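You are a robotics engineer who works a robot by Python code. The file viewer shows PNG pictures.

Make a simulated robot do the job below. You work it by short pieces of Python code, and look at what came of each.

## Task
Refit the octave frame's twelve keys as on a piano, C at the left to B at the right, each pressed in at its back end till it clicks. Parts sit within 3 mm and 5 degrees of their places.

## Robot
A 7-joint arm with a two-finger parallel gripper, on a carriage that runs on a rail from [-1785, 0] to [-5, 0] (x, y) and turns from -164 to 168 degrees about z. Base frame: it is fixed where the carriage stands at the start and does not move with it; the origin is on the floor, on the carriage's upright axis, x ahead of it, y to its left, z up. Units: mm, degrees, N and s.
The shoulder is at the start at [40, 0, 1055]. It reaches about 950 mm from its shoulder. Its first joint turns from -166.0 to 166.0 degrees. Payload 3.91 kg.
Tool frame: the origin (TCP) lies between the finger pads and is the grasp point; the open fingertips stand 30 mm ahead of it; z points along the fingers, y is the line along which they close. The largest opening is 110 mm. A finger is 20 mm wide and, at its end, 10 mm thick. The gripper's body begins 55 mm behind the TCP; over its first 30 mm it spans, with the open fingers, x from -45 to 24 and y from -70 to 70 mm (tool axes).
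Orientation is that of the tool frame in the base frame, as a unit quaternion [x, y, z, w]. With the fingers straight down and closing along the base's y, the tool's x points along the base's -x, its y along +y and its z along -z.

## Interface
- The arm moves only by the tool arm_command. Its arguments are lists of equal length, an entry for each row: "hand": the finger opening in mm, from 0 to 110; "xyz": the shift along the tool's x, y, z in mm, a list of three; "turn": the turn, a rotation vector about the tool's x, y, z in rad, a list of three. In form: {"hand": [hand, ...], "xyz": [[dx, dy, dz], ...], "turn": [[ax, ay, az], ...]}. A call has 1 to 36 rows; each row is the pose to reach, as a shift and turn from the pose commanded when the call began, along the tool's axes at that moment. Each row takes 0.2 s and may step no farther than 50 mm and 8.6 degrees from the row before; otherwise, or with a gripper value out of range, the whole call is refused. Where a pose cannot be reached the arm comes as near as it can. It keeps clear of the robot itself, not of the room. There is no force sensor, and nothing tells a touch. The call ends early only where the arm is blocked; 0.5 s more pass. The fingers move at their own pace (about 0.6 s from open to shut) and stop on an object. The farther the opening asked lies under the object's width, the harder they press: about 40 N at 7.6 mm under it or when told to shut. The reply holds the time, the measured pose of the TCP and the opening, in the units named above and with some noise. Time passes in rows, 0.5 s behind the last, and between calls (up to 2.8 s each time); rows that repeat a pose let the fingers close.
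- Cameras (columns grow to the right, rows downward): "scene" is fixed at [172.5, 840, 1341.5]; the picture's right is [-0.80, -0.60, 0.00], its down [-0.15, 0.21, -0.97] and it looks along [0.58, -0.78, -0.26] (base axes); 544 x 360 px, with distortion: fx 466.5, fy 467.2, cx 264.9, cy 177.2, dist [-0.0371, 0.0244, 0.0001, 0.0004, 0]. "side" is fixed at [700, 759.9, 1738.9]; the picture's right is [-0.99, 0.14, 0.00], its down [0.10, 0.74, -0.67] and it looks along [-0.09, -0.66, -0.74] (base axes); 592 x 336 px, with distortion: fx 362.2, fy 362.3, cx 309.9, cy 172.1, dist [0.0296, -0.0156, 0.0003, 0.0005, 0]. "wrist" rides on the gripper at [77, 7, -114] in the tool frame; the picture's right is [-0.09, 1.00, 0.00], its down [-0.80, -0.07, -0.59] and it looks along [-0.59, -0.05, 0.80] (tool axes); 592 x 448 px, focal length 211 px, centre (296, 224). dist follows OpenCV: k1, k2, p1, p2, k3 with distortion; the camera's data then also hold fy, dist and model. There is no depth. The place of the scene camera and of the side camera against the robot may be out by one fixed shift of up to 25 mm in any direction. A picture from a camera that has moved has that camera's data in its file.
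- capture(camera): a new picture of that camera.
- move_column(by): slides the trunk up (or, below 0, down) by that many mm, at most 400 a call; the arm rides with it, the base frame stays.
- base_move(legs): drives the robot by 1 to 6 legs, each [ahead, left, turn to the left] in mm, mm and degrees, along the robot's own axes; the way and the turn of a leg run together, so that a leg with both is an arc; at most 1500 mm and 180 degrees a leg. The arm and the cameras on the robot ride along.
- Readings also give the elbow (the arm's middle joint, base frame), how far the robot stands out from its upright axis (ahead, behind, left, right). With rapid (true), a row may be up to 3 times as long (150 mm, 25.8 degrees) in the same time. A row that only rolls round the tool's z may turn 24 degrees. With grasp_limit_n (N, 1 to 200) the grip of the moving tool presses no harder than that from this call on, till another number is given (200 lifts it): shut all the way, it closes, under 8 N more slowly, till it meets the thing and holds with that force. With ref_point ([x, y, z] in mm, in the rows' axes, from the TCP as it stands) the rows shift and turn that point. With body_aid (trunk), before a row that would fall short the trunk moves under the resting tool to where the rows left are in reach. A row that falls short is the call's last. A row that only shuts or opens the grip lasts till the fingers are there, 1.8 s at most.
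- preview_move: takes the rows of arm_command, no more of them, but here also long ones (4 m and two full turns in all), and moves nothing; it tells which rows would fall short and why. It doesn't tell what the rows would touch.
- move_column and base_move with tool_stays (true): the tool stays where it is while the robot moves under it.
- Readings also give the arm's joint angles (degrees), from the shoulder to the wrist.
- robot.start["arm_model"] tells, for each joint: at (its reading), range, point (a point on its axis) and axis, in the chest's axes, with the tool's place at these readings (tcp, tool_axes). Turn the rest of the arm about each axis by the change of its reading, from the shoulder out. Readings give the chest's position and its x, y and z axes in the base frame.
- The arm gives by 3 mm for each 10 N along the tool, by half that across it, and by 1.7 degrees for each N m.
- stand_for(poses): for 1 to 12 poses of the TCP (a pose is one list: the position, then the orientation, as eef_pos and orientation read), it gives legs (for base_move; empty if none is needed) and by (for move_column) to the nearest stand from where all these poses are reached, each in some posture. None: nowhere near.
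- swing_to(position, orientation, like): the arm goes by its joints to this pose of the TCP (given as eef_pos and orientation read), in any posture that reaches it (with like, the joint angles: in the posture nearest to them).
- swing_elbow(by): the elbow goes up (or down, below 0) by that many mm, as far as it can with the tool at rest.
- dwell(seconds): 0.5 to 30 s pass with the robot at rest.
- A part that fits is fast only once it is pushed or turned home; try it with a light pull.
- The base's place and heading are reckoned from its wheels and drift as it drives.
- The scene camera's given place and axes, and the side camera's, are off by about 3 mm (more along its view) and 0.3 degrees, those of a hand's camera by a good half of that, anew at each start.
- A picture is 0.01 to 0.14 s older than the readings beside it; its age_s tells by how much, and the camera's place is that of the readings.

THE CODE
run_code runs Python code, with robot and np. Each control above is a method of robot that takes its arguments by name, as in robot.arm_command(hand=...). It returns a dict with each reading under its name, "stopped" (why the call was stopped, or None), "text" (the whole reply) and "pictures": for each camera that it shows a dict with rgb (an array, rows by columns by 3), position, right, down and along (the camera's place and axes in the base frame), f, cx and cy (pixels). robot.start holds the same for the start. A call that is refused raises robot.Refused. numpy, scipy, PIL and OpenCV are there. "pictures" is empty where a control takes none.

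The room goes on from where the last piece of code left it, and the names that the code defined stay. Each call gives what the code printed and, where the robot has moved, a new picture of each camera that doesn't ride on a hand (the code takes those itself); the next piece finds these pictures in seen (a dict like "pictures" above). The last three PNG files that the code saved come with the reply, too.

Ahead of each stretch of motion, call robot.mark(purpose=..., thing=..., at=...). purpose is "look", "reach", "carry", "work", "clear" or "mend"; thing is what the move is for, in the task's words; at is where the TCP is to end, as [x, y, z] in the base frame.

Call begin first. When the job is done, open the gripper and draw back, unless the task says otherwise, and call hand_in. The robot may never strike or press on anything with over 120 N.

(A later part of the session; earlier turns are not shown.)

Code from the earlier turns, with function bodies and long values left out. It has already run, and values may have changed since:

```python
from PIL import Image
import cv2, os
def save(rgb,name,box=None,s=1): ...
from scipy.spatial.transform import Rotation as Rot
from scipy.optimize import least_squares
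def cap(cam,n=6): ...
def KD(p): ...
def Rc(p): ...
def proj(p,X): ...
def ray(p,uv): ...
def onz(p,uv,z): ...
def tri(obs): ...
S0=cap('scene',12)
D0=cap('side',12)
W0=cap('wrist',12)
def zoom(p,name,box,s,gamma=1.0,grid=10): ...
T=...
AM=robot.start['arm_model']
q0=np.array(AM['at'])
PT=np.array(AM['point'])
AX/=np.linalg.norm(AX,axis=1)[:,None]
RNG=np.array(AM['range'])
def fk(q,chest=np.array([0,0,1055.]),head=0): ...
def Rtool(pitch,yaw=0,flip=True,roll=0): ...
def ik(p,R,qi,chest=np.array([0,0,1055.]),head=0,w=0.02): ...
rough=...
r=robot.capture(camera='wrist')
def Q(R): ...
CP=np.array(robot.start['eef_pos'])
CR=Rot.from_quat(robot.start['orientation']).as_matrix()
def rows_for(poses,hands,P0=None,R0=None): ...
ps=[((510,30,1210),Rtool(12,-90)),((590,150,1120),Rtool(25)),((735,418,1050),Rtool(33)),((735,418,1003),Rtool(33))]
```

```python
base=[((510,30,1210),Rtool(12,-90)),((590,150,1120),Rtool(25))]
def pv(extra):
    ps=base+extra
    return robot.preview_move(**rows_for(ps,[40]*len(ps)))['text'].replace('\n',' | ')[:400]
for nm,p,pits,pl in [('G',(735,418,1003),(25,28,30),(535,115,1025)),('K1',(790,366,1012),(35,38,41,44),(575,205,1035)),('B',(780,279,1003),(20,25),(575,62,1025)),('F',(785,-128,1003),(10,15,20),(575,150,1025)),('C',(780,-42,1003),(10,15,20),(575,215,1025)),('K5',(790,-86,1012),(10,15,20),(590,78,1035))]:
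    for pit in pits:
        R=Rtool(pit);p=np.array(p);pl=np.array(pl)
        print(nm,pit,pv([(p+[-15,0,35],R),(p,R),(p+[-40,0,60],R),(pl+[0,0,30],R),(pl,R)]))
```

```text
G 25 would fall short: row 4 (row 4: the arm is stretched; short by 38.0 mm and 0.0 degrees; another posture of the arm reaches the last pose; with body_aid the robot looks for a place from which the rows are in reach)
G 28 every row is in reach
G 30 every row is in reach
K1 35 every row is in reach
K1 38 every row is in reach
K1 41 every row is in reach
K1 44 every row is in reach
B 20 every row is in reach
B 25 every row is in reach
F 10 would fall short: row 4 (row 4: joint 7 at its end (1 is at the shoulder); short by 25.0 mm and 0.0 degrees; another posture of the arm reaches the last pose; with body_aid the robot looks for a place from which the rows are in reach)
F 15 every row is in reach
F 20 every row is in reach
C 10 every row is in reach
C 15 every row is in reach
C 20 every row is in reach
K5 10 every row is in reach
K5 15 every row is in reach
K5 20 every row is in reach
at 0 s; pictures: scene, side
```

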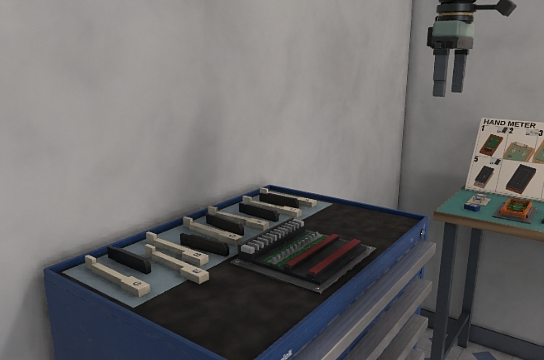

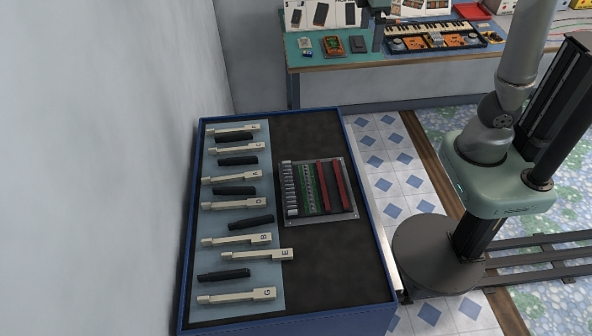

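```python
from scipy.spatial.transform import Slerp
LOG=[];LAST=dict(robot.start);CH=110.
def meas(r=None):
    r=r or LAST
    return np.array(r['eef_pos']),Rot.from_quat(r['orientation']).as_matrix()
def send(poses,hands,quiet=False,**kw):
    global CP,CR,CH,LAST
    a=rows_for(poses,hands)
    r=robot.arm_command(**a,**kw)
    LAST=r;CP=np.array(poses[-1][0],float);CR=poses[-1][1];CH=hands[-1]
    p,R=meas(r);LOG.append((CP.copy(),CR.copy(),r))
    if not quiet or r['stopped']:
        print('t',r['time_s'],'n',len(hands),'pos',p,'err',p-CP,'rot',np.degrees(Rot.from_matrix(R@CR.T).as_rotvec()),'w',r['width'],'q',r['joint angles'],'chest',r['chest position'],'STOP' if r['stopped'] else '',r['stopped'] or '')
    if r['stopped']: print(r['text'])
    return r
def plan(wps,v=42.,w=7.8,blend=0.,vend=None,start=None):
    """wps: (pos,R,hand). smooth, eased path"""
    W=[start or (CP,CR,CH)]+[(np.array(p,float),R,h) for p,R,h in wps]
    L=[max(np.linalg.norm(b[0]-a[0])/v,np.degrees(Rot.from_matrix(a[1].T@b[1]).magnitude())/w,1e-3) for a,b in zip(W,W[1:])]
    s=np.r_[0,np.cumsum(L)];S=s[-1]
    sl=Slerp(s,Rot.from_matrix([x[1] for x in W]))
    n=int(np.ceil(S+(1.0 if S>0.6 else 0)));n=max(n,1)
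    st=np.ones(n)
    if n>=3: st[0]=0.55;st[-1]=0.45
    u=np.minimum(np.cumsum(st)/st.sum()*S,S)
    Pp=np.array([x[0] for x in W]);H=np.array([x[2] for x in W],float)
    poses=[(np.array([np.interp(t,s,Pp[:,i]) for i in range(3)]),sl(t).as_matrix()) for t in u]
    return poses,[float(np.interp(t,s,H)) for t in u]
def go(wps,v=42.,w=7.8,**kw):
    poses,h=plan(wps,v,w);return send(poses,h,**kw)
def shot(n=6):
    p=cap('wrist',n);p['tcp'],p['R']=meas();p['cp']=CP.copy();p['cR']=CR.copy();p['w']=LAST['width'];return p
Rf=Rtool(30)
def mid(t): return Rot.from_euler('y',-30*t,degrees=True).as_matrix()@Rtool(0,-180+180*t)
A=CP.copy();B=np.array([590,150,1095.])
wps=[(A+(B-A)*t,mid(t),110-70*t) for t in(.25,.5,.75,1)]
poses,h=plan(wps)
print(len(h),robot.preview_move(**rows_for(poses,h))['text'])
robot.mark(purpose='reach',thing='key G',at=[735,418,1003])
send(poses,h)
W1=shot(10)
zoom(W1,'a.png',(0,0,592,300),3,0.7,grid=50)
```

```text
25 every row is in reach
t 5.7 n 25 pos [ 590.4  150.8 1095.6] err [0.4 0.8 0.6] rot [-0.17 -0.27  0.19] w 39.9 q [0.8, 16.5, 23.2, 103.0, -28.5, 36.1, -140.8] chest [-0.3, 0.4, 1055.0]
at 6 s; pictures: scene, side, a.png
```

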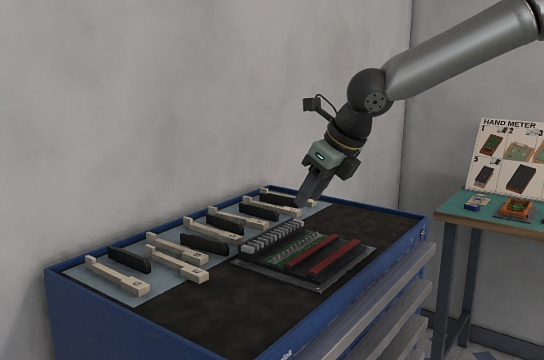

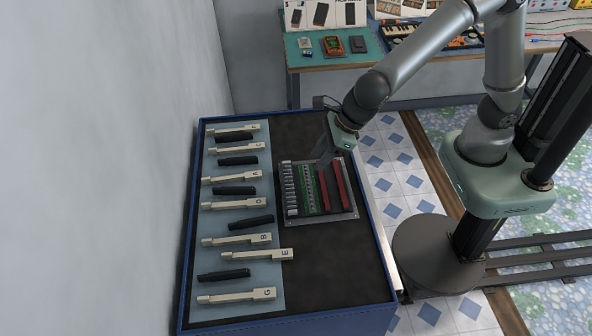

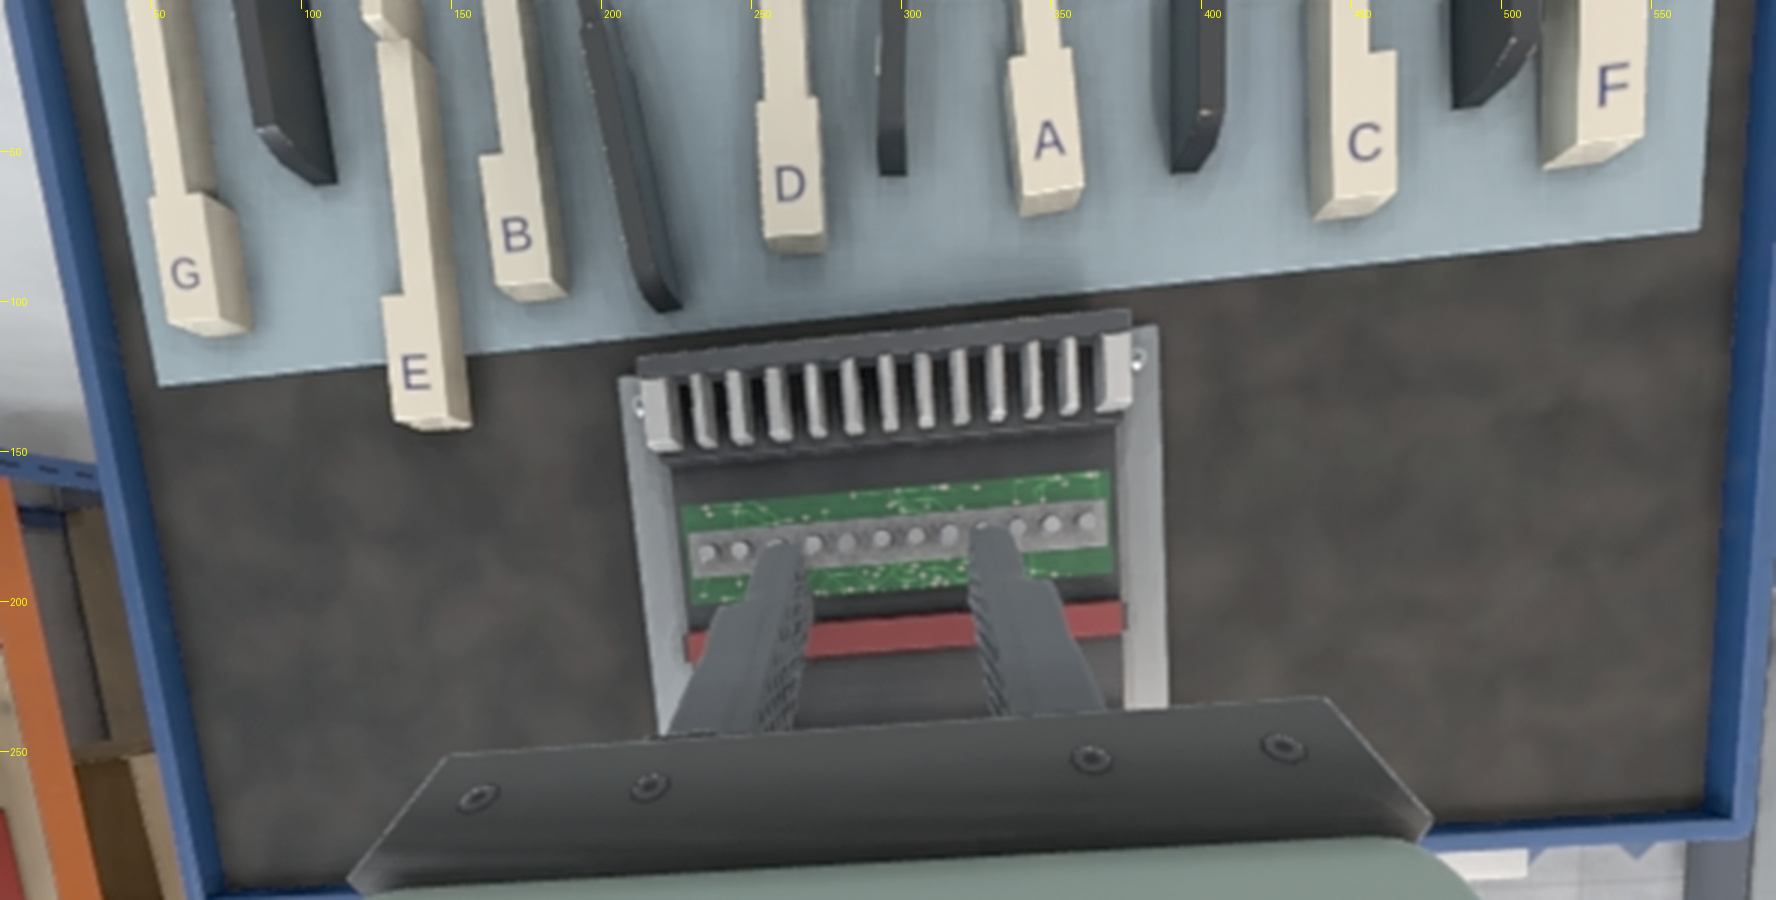

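```python
S1=cap('scene',10);D1=cap('side',10)
print(W1['position'],W1['right'],W1['down'],W1['along'])
print('cam in tool',W1['R'].T@(W1['position']-W1['tcp']),Rc(W1)@W1['R'])
zoom(W1,'a.png',(195,90,400,255),8,0.6)
zoom(W1,'b.png',(30,0,300,155),6,0.9)
zoom(W1,'c.png',(290,0,580,100),6,0.9)
```

```text
[ 600.6  142.9 1233.7] [-0.07 -1.   -0.04] [-0.99  0.07  0.11] [-0.11  0.05 -0.99]
cam in tool [  78.38    8.34 -114.12] [[-0.09  1.   -0.  ]
 [-0.8  -0.07 -0.6 ]
 [-0.59 -0.05  0.8 ]]
at 6 s; pictures: a.png, b.png, c.png
```

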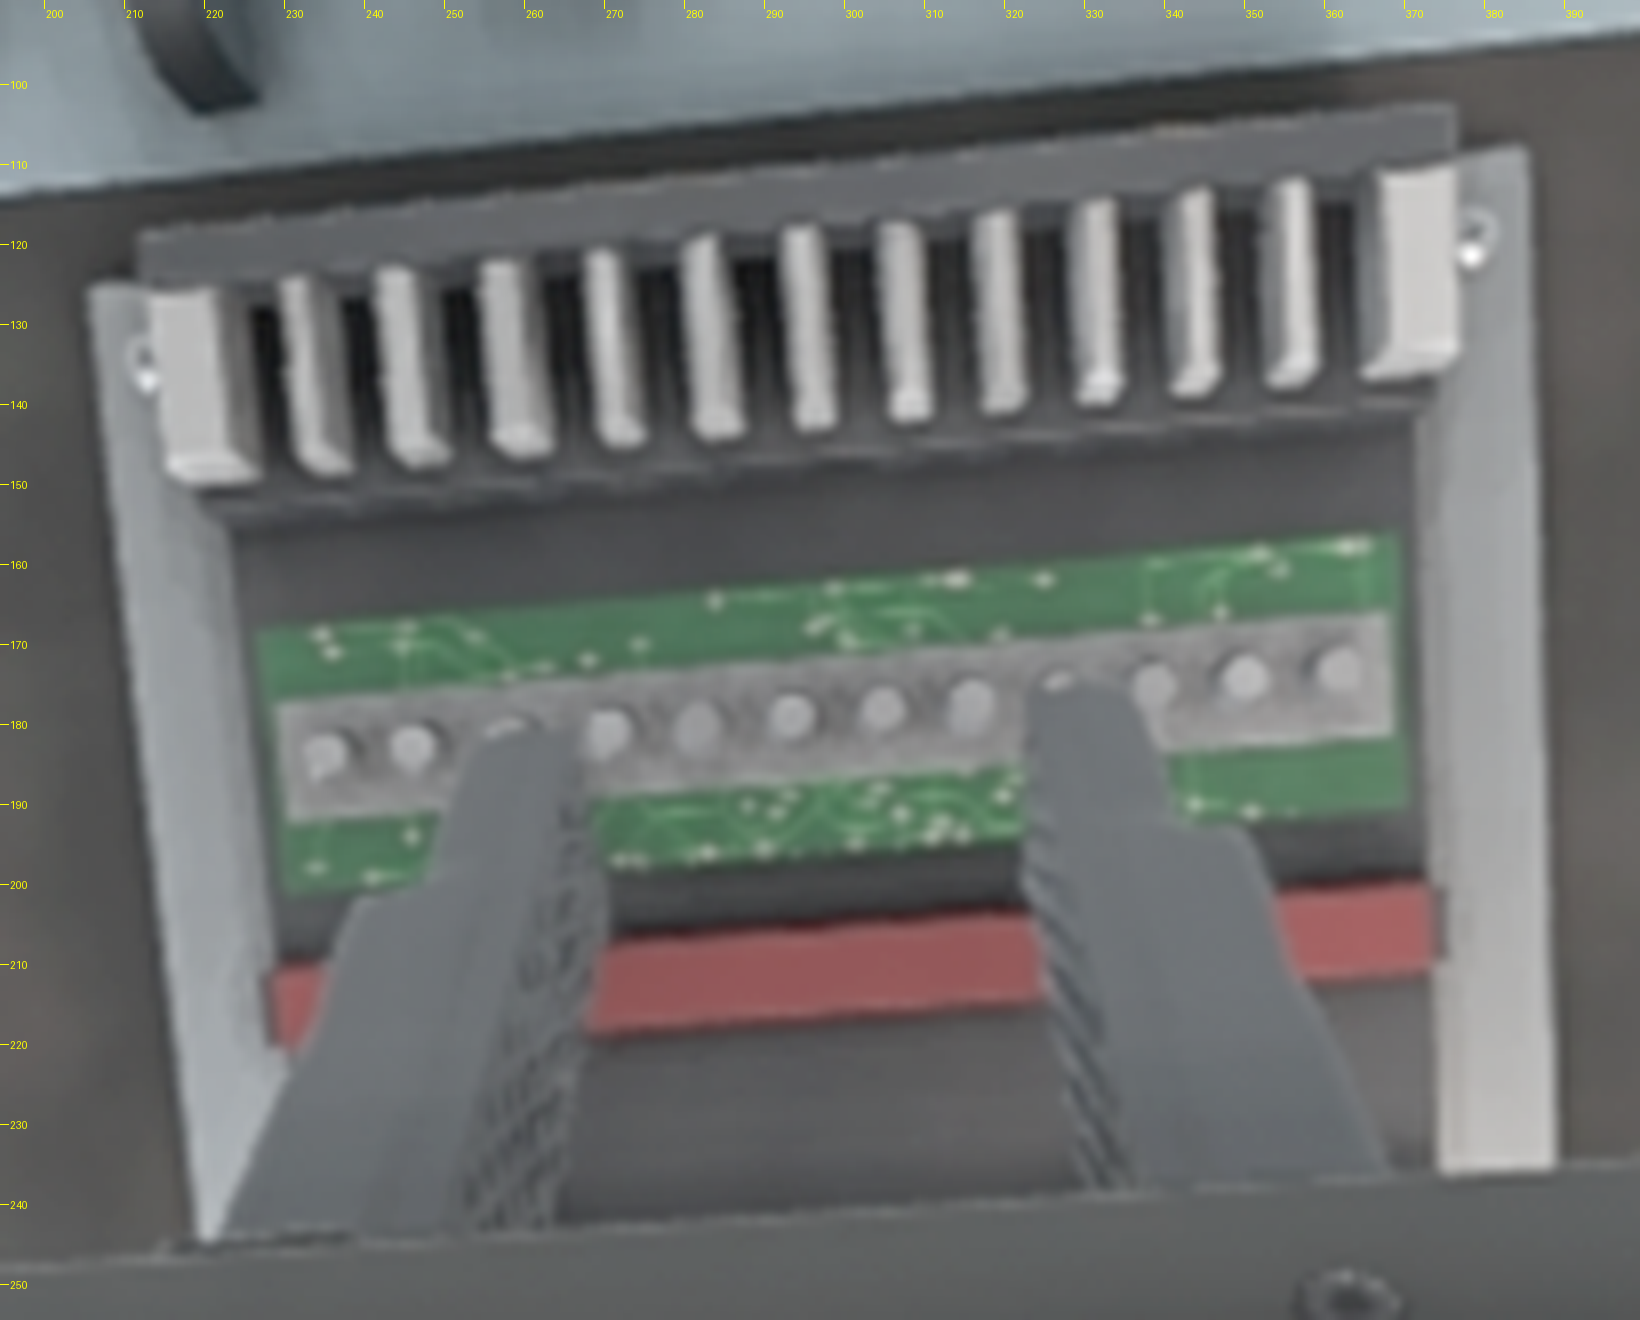

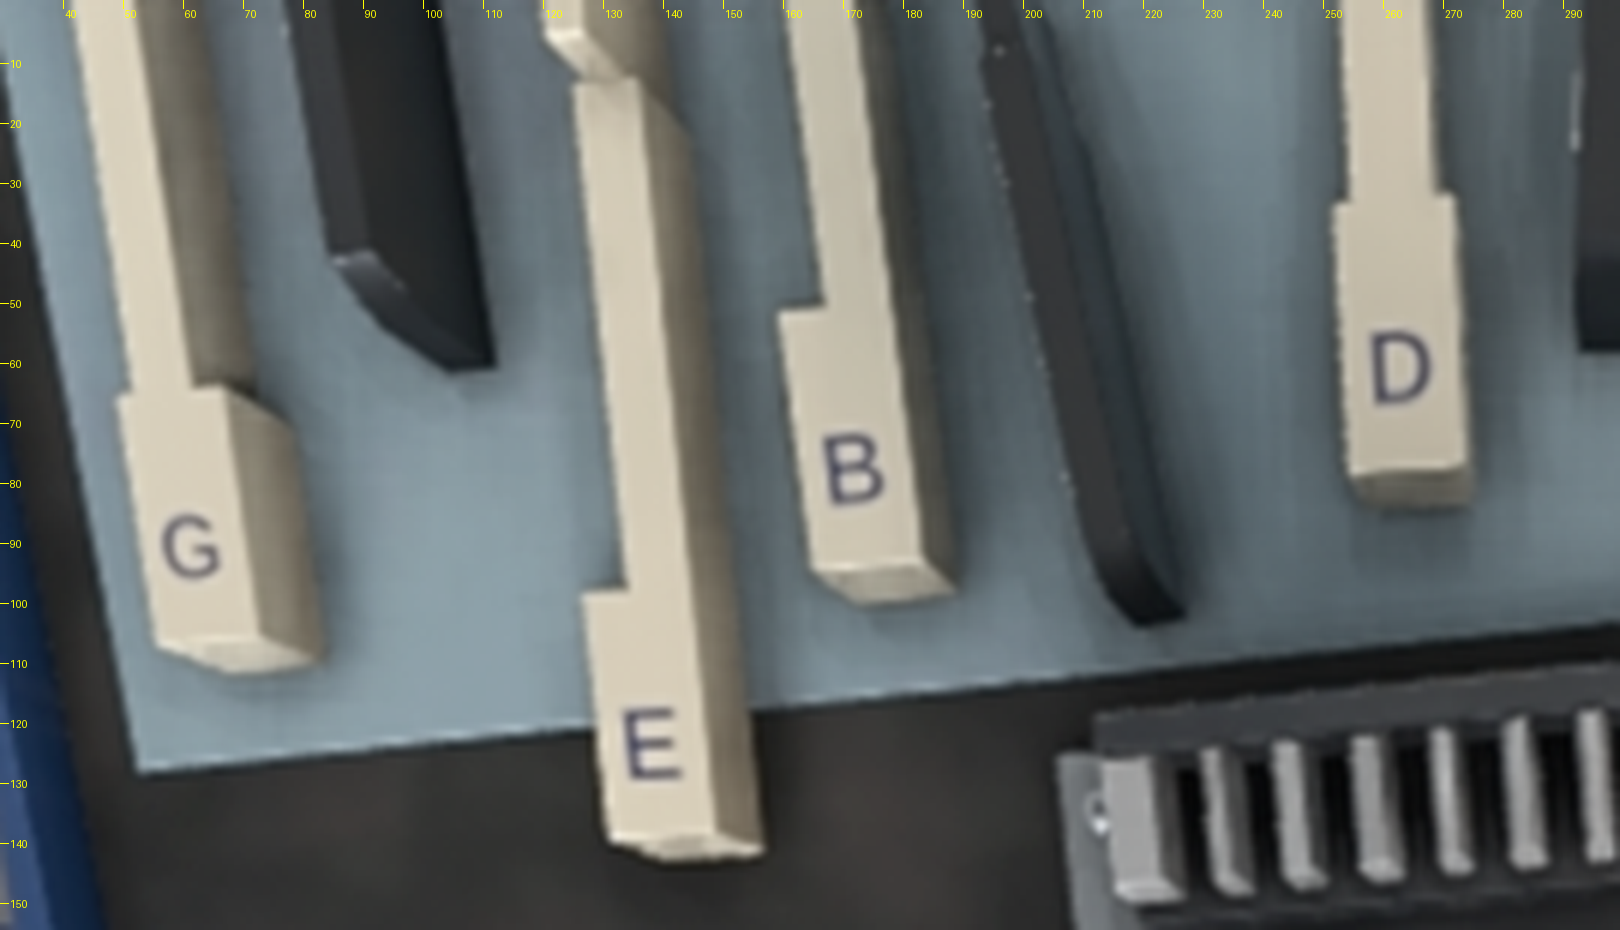

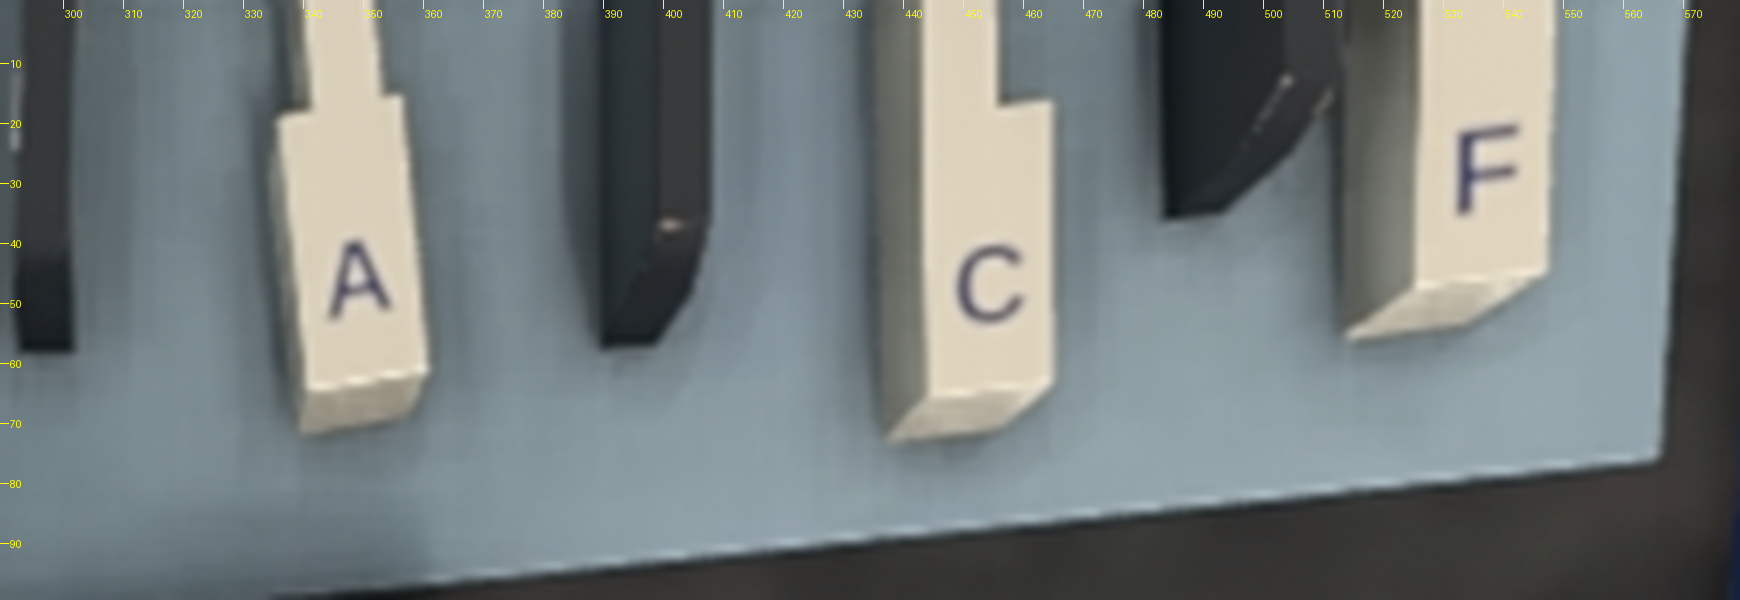

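```python
OBS={
'FLs':dict(S=(317.4,287.8),D=(355,215.1),W0=(465,145.4)),
'FRs':dict(S=(369.7,247.3),D=(340,158.8),W0=(364,154)),
'BLs':dict(S=(236.7,261.2),D=(289.6,222.5),W1=(213,134.8)),
'BRs':dict(W0=(357.3,220),W1=(378.4,118.8)),
'FLc':dict(S=(320.3,292),D=(359.4,217.5),W0=(471.7,140.3)),
'FRc':dict(S=(376,247.4),D=(342.3,156.2),W0=(359.6,150)),
'BLc':dict(S=(229.7,261.7),D=(283.7,225.7),W1=(205.5,125)),
'BRc':dict(D=(277.3,162.3),W0=(353.2,224.3),W1=(385.5,107.7)),
'matFL':dict(S=(133.2,307.5),D=(285.3,309.5),W0=(522,216.5),W1=(52.3,128.2)),
'matFR':dict(S=(332,203.2),D=(267.5,118.3),W1=(566.2,76.2)),
'Gl':dict(S=(136.8,283.1),D=(266.8,291.8),W0=(503.8,232.5),W1=(61,90.3)),
'El':dict(S=(196.2,270.8),D=(284.6,252.2),W0=(475.2,220.2),W1=(138,123.3)),
'Gftl':dict(S=(137.3,289.2),D=(275.5,296.5),W0=(512,226.3),W1=(55.5,106.5)),
'Gftr':dict(S=(149.3,283.8),D=(275,286.2),W1=(72.3,105.3)),
'Ghbl':dict(S=(120.7,279.7),D=(252.7,298.3),W1=(49.2,65.3)),
'Ghbr':dict(S=(131.3,275.5),D=(253,288.2),W1=(66.3,63.8)),
'Eftl':dict(S=(198.3,276.3),D=(292.4,256.3),W0=(483.7,214),W1=(131,139.5)),
'Eftr':dict(S=(208.5,271.5),D=(292.2,247.3),W1=(148.5,138.5)),
'Cftl':dict(S=(296.3,211.5),D=(264.3,146.7),W1=(444.5,65.2)),
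'Fftl':dict(S=(311.5,201.8),D=(259.7,128.3),W1=(525.5,47.3)),
'Aftl':dict(S=(262.7,224.3),D=(261.8,175.8),W1=(340.5,64.3)),
'red2fl':dict(S=(290,265),D=(330,209),W0=(452.5,177.3),W1=(229.3,220.3)),
'red2fr':dict(S=(338.3,235),D=(319.2,159.7),W1=(373.8,210.3)),
'red1fl':dict(S=(314.5,272.2),D=(348.5,207),W0=(460.5,155.2)),
'red1fr':dict(S=(360.2,240.3),D=(336,158.3),W0=(372.2,162.8)),
't0bl':dict(S=(240.7,246),D=(287.2,211.8),W1=(213.3,125.8)),
't12fr':dict(S=(303.3,220.5),D=(290.2,159.7),W1=(376.5,133),W0=(363.5,217)),
't0fl':dict(S=(251,249),D=(297.2,211),W1=(215.5,147.3),W0=(443.7,213)),
}
def adj(p,dt,dr):
    q=dict(p);M=Rc(p)@Rot.from_rotvec(np.radians(dr)).as_matrix().T
    q['position']=p['position']+dt;q['right'],q['down'],q['along']=M;return q
W0['R']=np.diag([-1.,1,-1]);
for w in(W0,W1):
    if w['cx']==296: w['cx']=295.5;w['cy']=223.5
names=list(OBS)
def cams(x):
    c={'S':adj(S0,x[0:3]+x[3:6],x[6:9]),'D':adj(D0,x[0:3]+x[9:12],x[12:15])}
    for i,(n,w) in enumerate((('W0',W0),('W1',W1))):
        c[n]=adj(w,w['R']@x[15:18]+x[21+6*i:24+6*i],w['R']@x[18:21]+x[24+6*i:27+6*i])
    return c
sig=np.r_[[15]*3,[3]*3,[.3]*3,[3]*3,[.3]*3,[1.7]*3,[.17]*3,([.6]*3+[.15]*3)*2]
c0=cams(np.zeros(33))
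X0=np.array([tri([(c0[c],uv) for c,uv in OBS[n].items()])[0] for n in names])
def res(v):
    c=cams(v[:33]);X=v[33:].reshape(-1,3);r=[v[:33]/sig]
    for cn in c:
        idx=[i for i,n in enumerate(names) if cn in OBS[n]]
        r.append(((proj(c[cn],X[idx])-np.array([OBS[names[i]][cn] for i in idx]))/.35).ravel())
    return np.concatenate(r)
s=least_squares(res,np.r_[np.zeros(33),X0.ravel()],loss='soft_l1')
print(s.x[:33].reshape(-1,3),np.sqrt(np.mean(s.fun[33:]**2))*.35)
for n,X in zip(names,s.x[33:].reshape(-1,3)):print(n,X)
CAM=cams(s.x[:33])
```

```text
[[  1.23  15.84 -10.68]
 [ -0.39   3.28   0.63]
 [  0.01  -0.08  -0.17]
 [  0.44  -2.21  -1.02]
 [ -0.1   -0.12   0.04]
 [ -2.63  -0.01  -0.53]
 [  0.16  -0.13  -0.03]
 [  0.09  -0.01   0.05]
 [ -0.06  -0.05   0.12]
 [ -0.09  -0.01  -0.03]
 [  0.07   0.04  -0.05]] 0.27236128951305283
FLs [516.32 251.85 960.24]
FRs [516.15  48.22 960.76]
BLs [686.46 253.03 961.16]
BRs [687.18  48.45 961.69]
FLc [506.23 260.83 960.08]
FRc [507.15  38.44 959.64]
BLc [699.17 261.06 960.54]
BRc [699.5   39.43 961.11]
matFL [714.68 468.42 956.91]
matFR [ 716.64 -166.93  957.57]
Gl [751.21 430.85 971.31]
El [704.81 340.55 970.95]
Gftl [733.91 443.13 970.38]
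Gftr [732.83 420.3  971.07]
Ghbl [780.87 440.25 971.09]
Ghbr [780.4  418.65 970.81]
Eftl [687.14 353.15 970.54]
Eftr [685.84 330.08 971.04]
Cftl [734.33 -21.92 971.75]
Fftl [ 744.06 -107.21  971.66]
Aftl [747.11  92.48 971.15]
red2fl [578.79 237.89 978.05]
red2fr [578.81  61.99 976.92]
red1fl [530.69 237.43 978.08]
red1fr [530.72  62.11 977.01]
t0bl [687.68 240.68 987.34]
t12fr [663.88  59.67 987.68]
t0fl [663.54 240.78 988.12]
at 6 s; pictures: none, as the robot has not moved
```

```python
from PIL import ImageDraw
MT=s.x[15:18].copy();MR=s.x[18:21].copy();XF=s.x[:33].copy()
def wcam(w):
    w=dict(w);w['cx']=295.5;w['cy']=223.5
    return adj(w,w['R']@MT,w['R']@MR)
def fixcam(p,n):
    return adj(p,XF[0:3]+XF[3:6],XF[6:9]) if n=='S' else adj(p,XF[0:3]+XF[9:12],XF[12:15])
def ortho(p,z,xr,yr,s=6,gamma=0.8):
    xs=np.arange(xr[1],xr[0],-1/s);ys=np.arange(yr[1],yr[0],-1/s)
    Y,X=np.meshgrid(ys,xs);uv=proj(p,np.c_[X.ravel(),Y.ravel(),np.full(X.size,z)]).astype(np.float32).reshape(*X.shape,2)
    im=cv2.remap(p['rgb'],uv[...,0],uv[...,1],cv2.INTER_CUBIC)
    return (255*(im/255.)**gamma).astype(np.uint8),xs,ys
def osave(p,z,xr,yr,name,s=6,gamma=.8,g=10,lines=()):
    im,xs,ys=ortho(p,z,xr,yr,s,gamma);im=Image.fromarray(im);d=ImageDraw.Draw(im)
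    for y in range(int(np.ceil(yr[0]/g))*g,int(yr[1]),g):
        u=(yr[1]-y)*s;d.line([(u,0),(u,8)],fill=(255,255,0));d.text((u+2,8),str(y),fill=(255,255,0))
    for x in range(int(np.ceil(xr[0]/g))*g,int(xr[1]),g):
        v=(xr[1]-x)*s;d.line([(0,v),(8,v)],fill=(255,255,0));d.text((10,v-5),str(x),fill=(255,255,0))
    for L in lines:
        d.line([((yr[1]-a[1])*s,(xr[1]-a[0])*s) for a in L],fill=(255,0,0))
    if name: im.save(name)
    return im
w1=wcam(W1)
osave(w1,988,(590,710),(45,255),'a.png',8,.6)
osave(w1,971,(675,830),(140,460),'b.png',5,.8)
osave(w1,971,(675,830),(-150,170),'c.png',5,.8)
import matplotlib; print('mpl')
```

```text
Traceback (most recent call last):
  File "code11", line 28, in <module>
    import matplotlib; print('mpl')
    ^^^^^^^^^^^^^^^^^
ModuleNotFoundError: No module named 'matplotlib'
at 6 s; pictures: a.png, b.png, c.png
```

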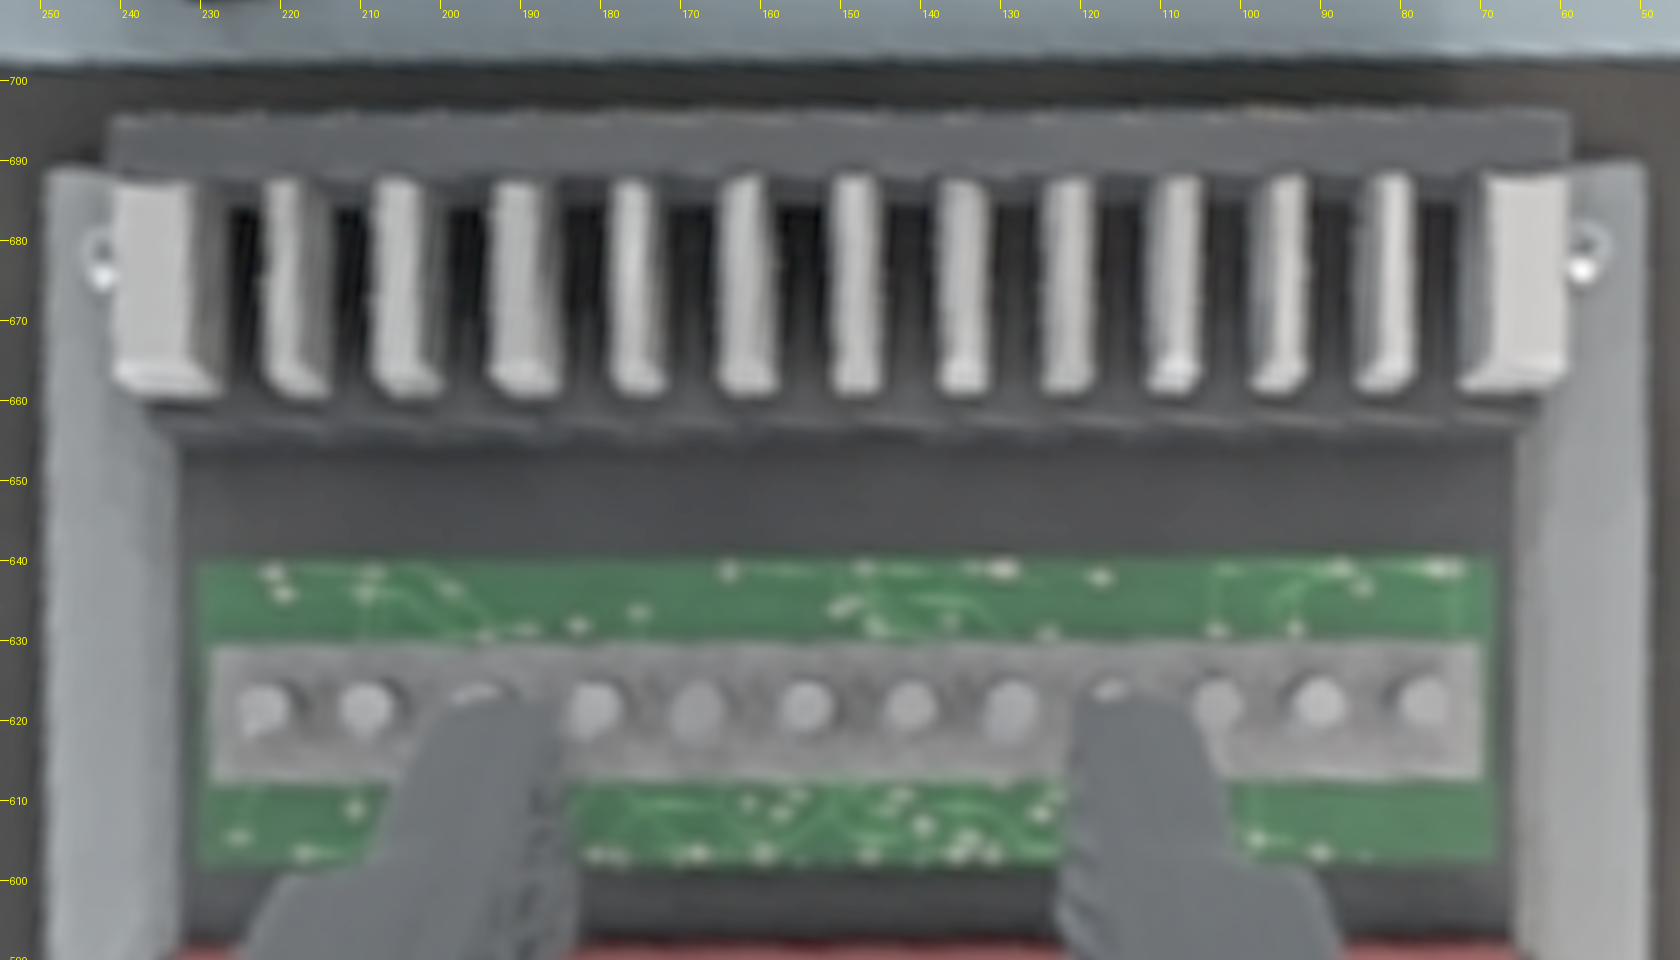

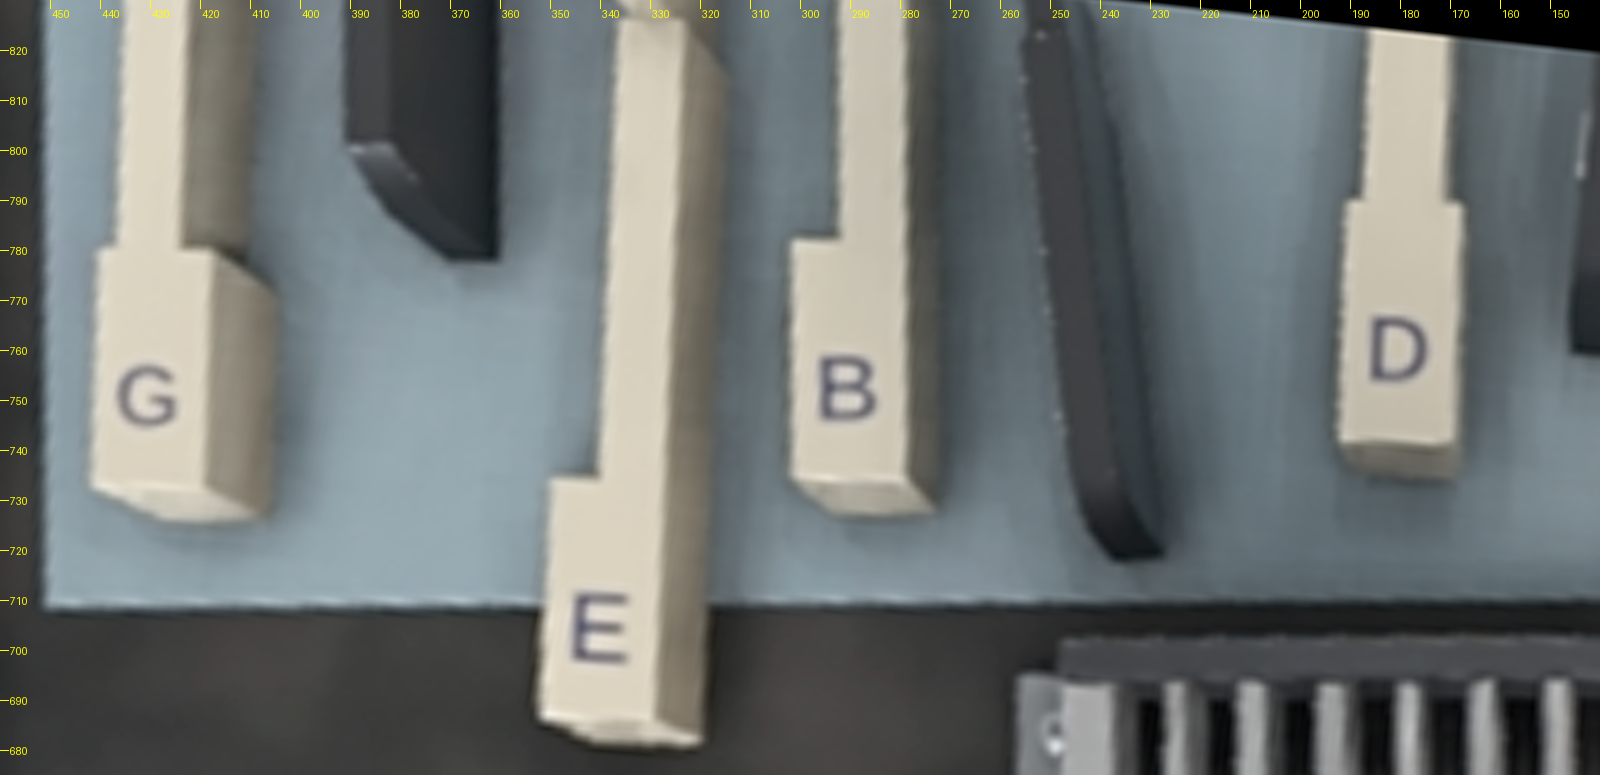

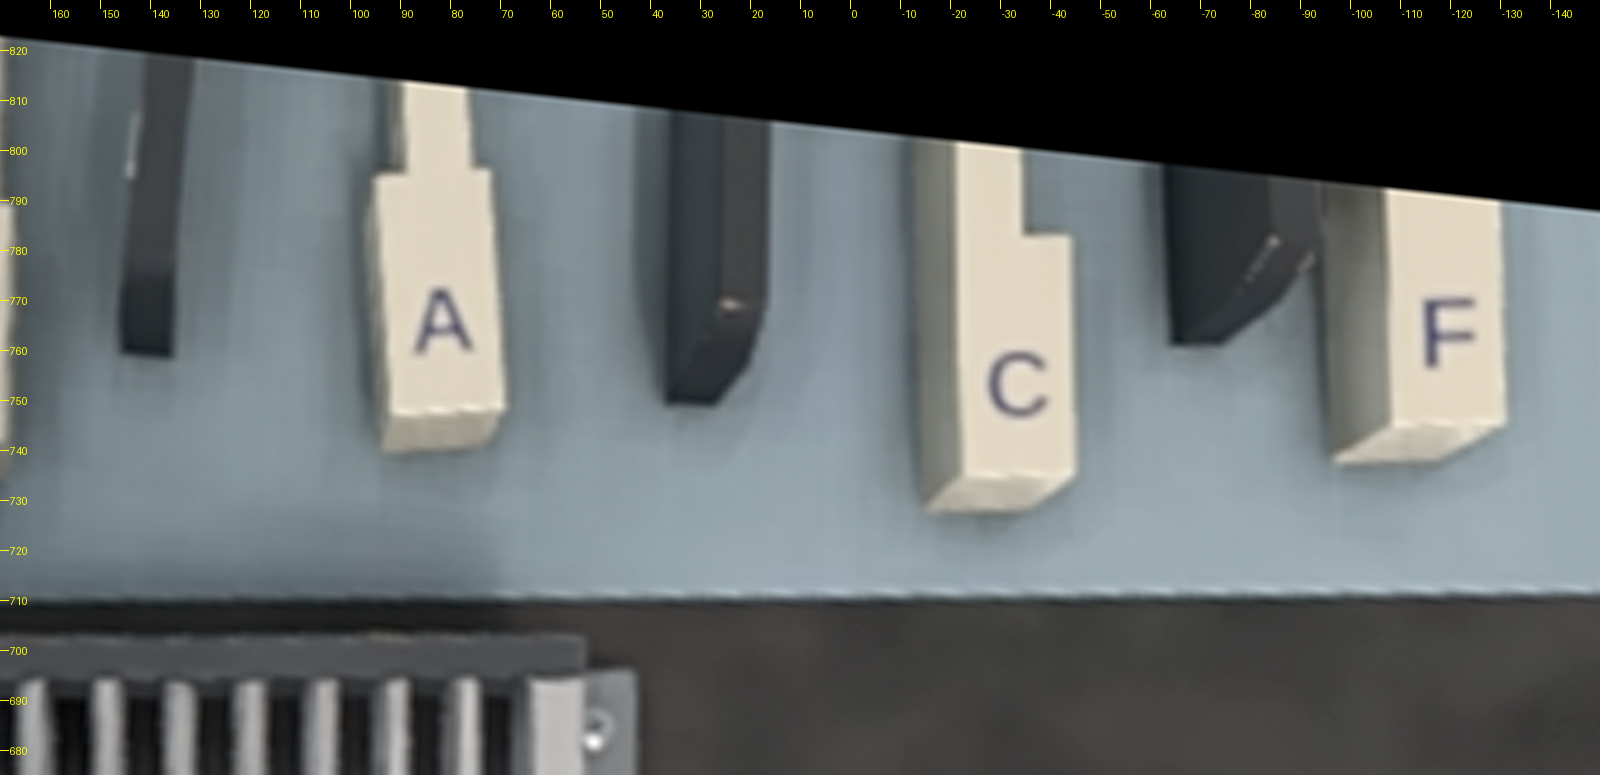

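```python
ZM=957.0
def tipoff(R):  # lowest fingertip edge from the TCP
    return R@np.array([-10,0,30.])
def Rz(a): return Rot.from_euler('z',a,degrees=True).as_matrix()
Rg=Rtool(38,-2.1)
tip=np.array([733.3,431.5,ZM+3.5])+Rz(-2.1)@[26,0,0]
Pg=tip-tipoff(Rg);Ph=Pg-30*Rg[:,2]
print(Pg,Ph)
poses,h=plan([(Ph+[-20,-50,22],Rg,38),(Ph,Rg,38)])
print(robot.preview_move(**rows_for(poses+[(Pg,Rg)],h+[38]))['text'])
robot.mark(purpose='reach',thing='key G',at=[float(v) for v in Pg])
send(poses,h)
W2=shot(8)
print('cam in tool',W2['R'].T@(W2['position']-W2['tcp']),CR.T@(W2['position']-CP))
zoom(W2,'a.png',(100,0,592,260),3,0.8,grid=50)
osave(wcam(W2),971,(720,910),(350,470),'b.png',7,.9)
```

```text
[748.7  430.94 990.3 ] [ 730.24  431.61 1013.94]
every row is in reach
t 8.0 n 9 pos [ 732.2  429.1 1015.3] err [ 1.96 -2.51  1.36] rot [-0.02 -0.17  0.03] w 38.2 q [-32.3, 62.3, 16.2, 38.6, -46.1, 55.6, -123.2] chest [-0.4, 0.3, 1055.0]  
cam in tool [  77.51    7.35 -112.57] [  79.62    9.76 -112.62]
at 8 s; pictures: scene, side, a.png, b.png
```

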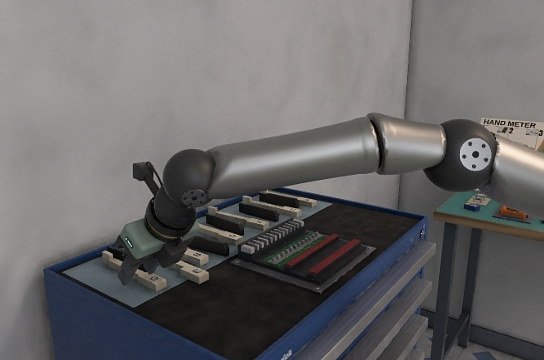

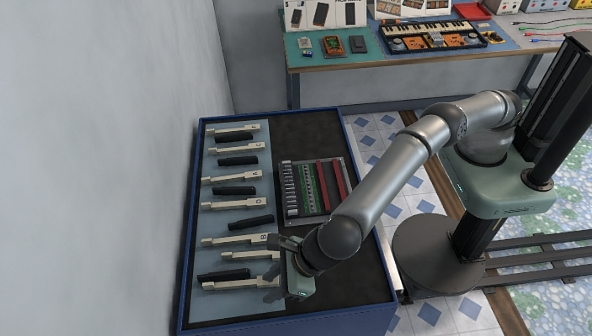

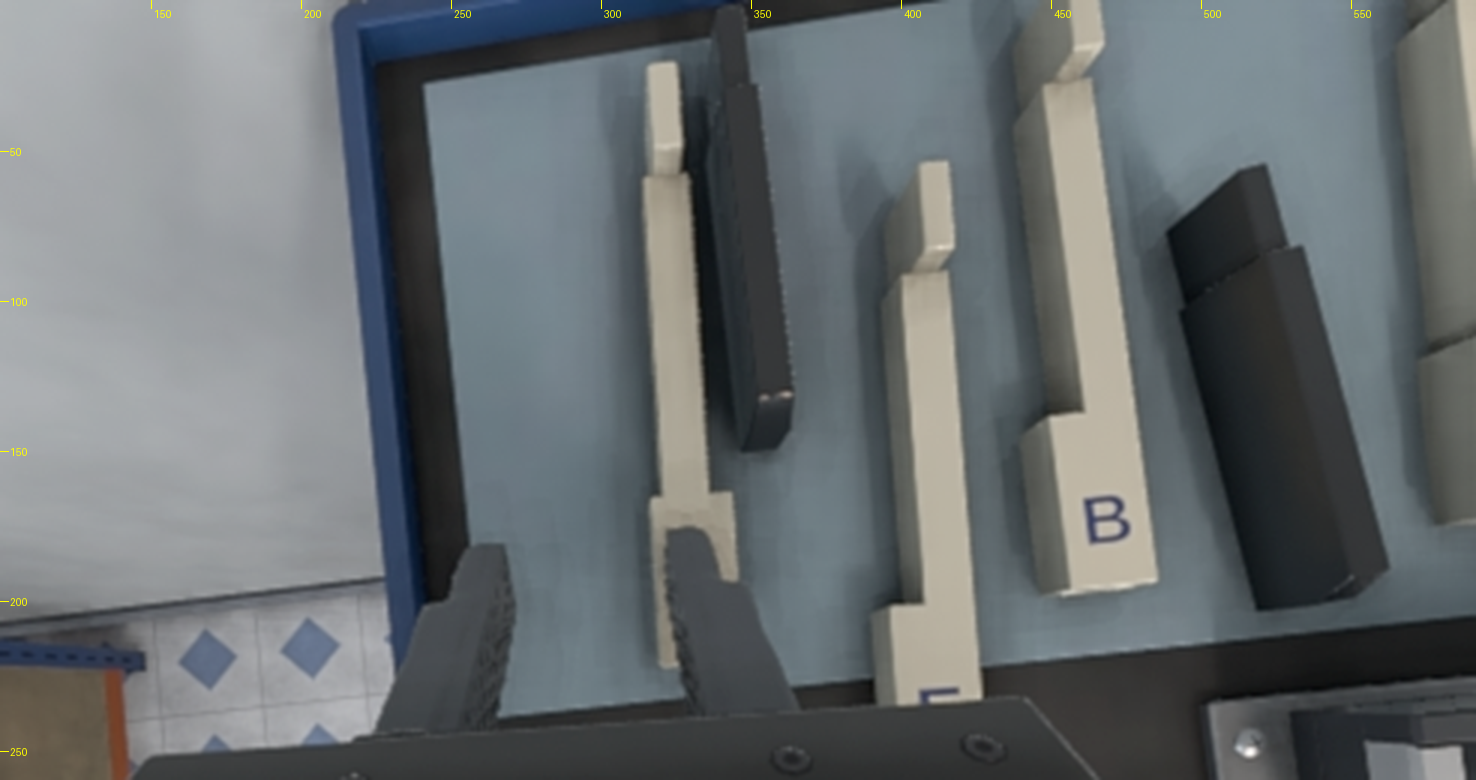

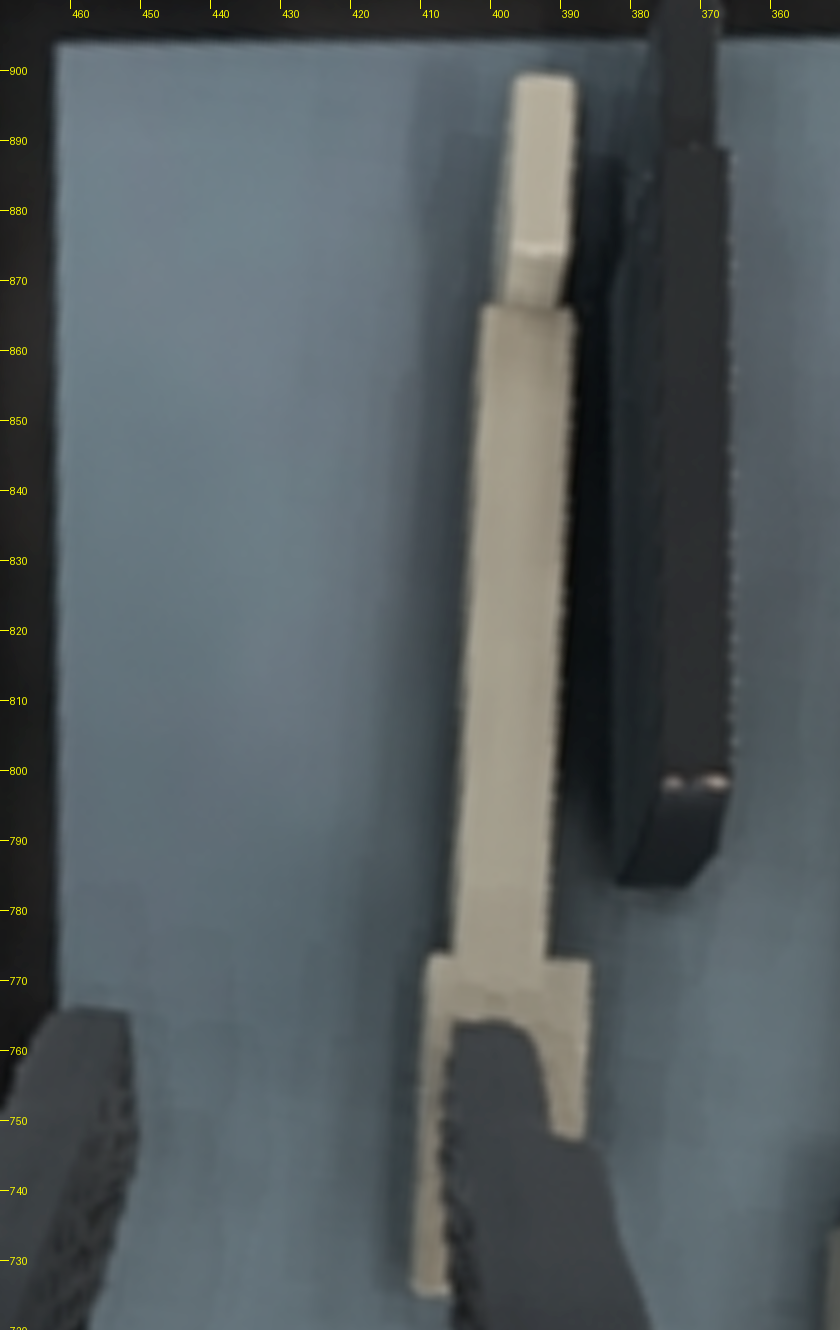

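```python
W2b=shot(8)
print(W2['position'],W2b['position'],W2b['along'],W2['along'])
print('cam in tool',CR.T@(W2b['position']-CP))
D2=cap('side',6);S2=cap('scene',6)
d=np.abs(D2['rgb'].astype(int)-D0['rgb']).sum(2).clip(0,255).astype(np.uint8)
a=np.hstack([D0['rgb'][110:320,185:305],D2['rgb'][110:320,185:305]])
save(a,'a.png',None,5)
save(np.abs(W2b['rgb'].astype(int)-W2['rgb']).clip(0,60).astype(np.uint8)[:260,200:]*4,'c.png',None,3)
osave(wcam(W2b),971,(670,920),(260,470),'b.png',5,.9)
```

```text
[ 723.3  422.1 1151.7] [ 723.3  422.1 1151.7] [ 0.03  0.05 -1.  ] [ 0.03  0.05 -1.  ]
cam in tool [  79.62    9.76 -112.62]
at 8 s; pictures: a.png, c.png, b.png
```

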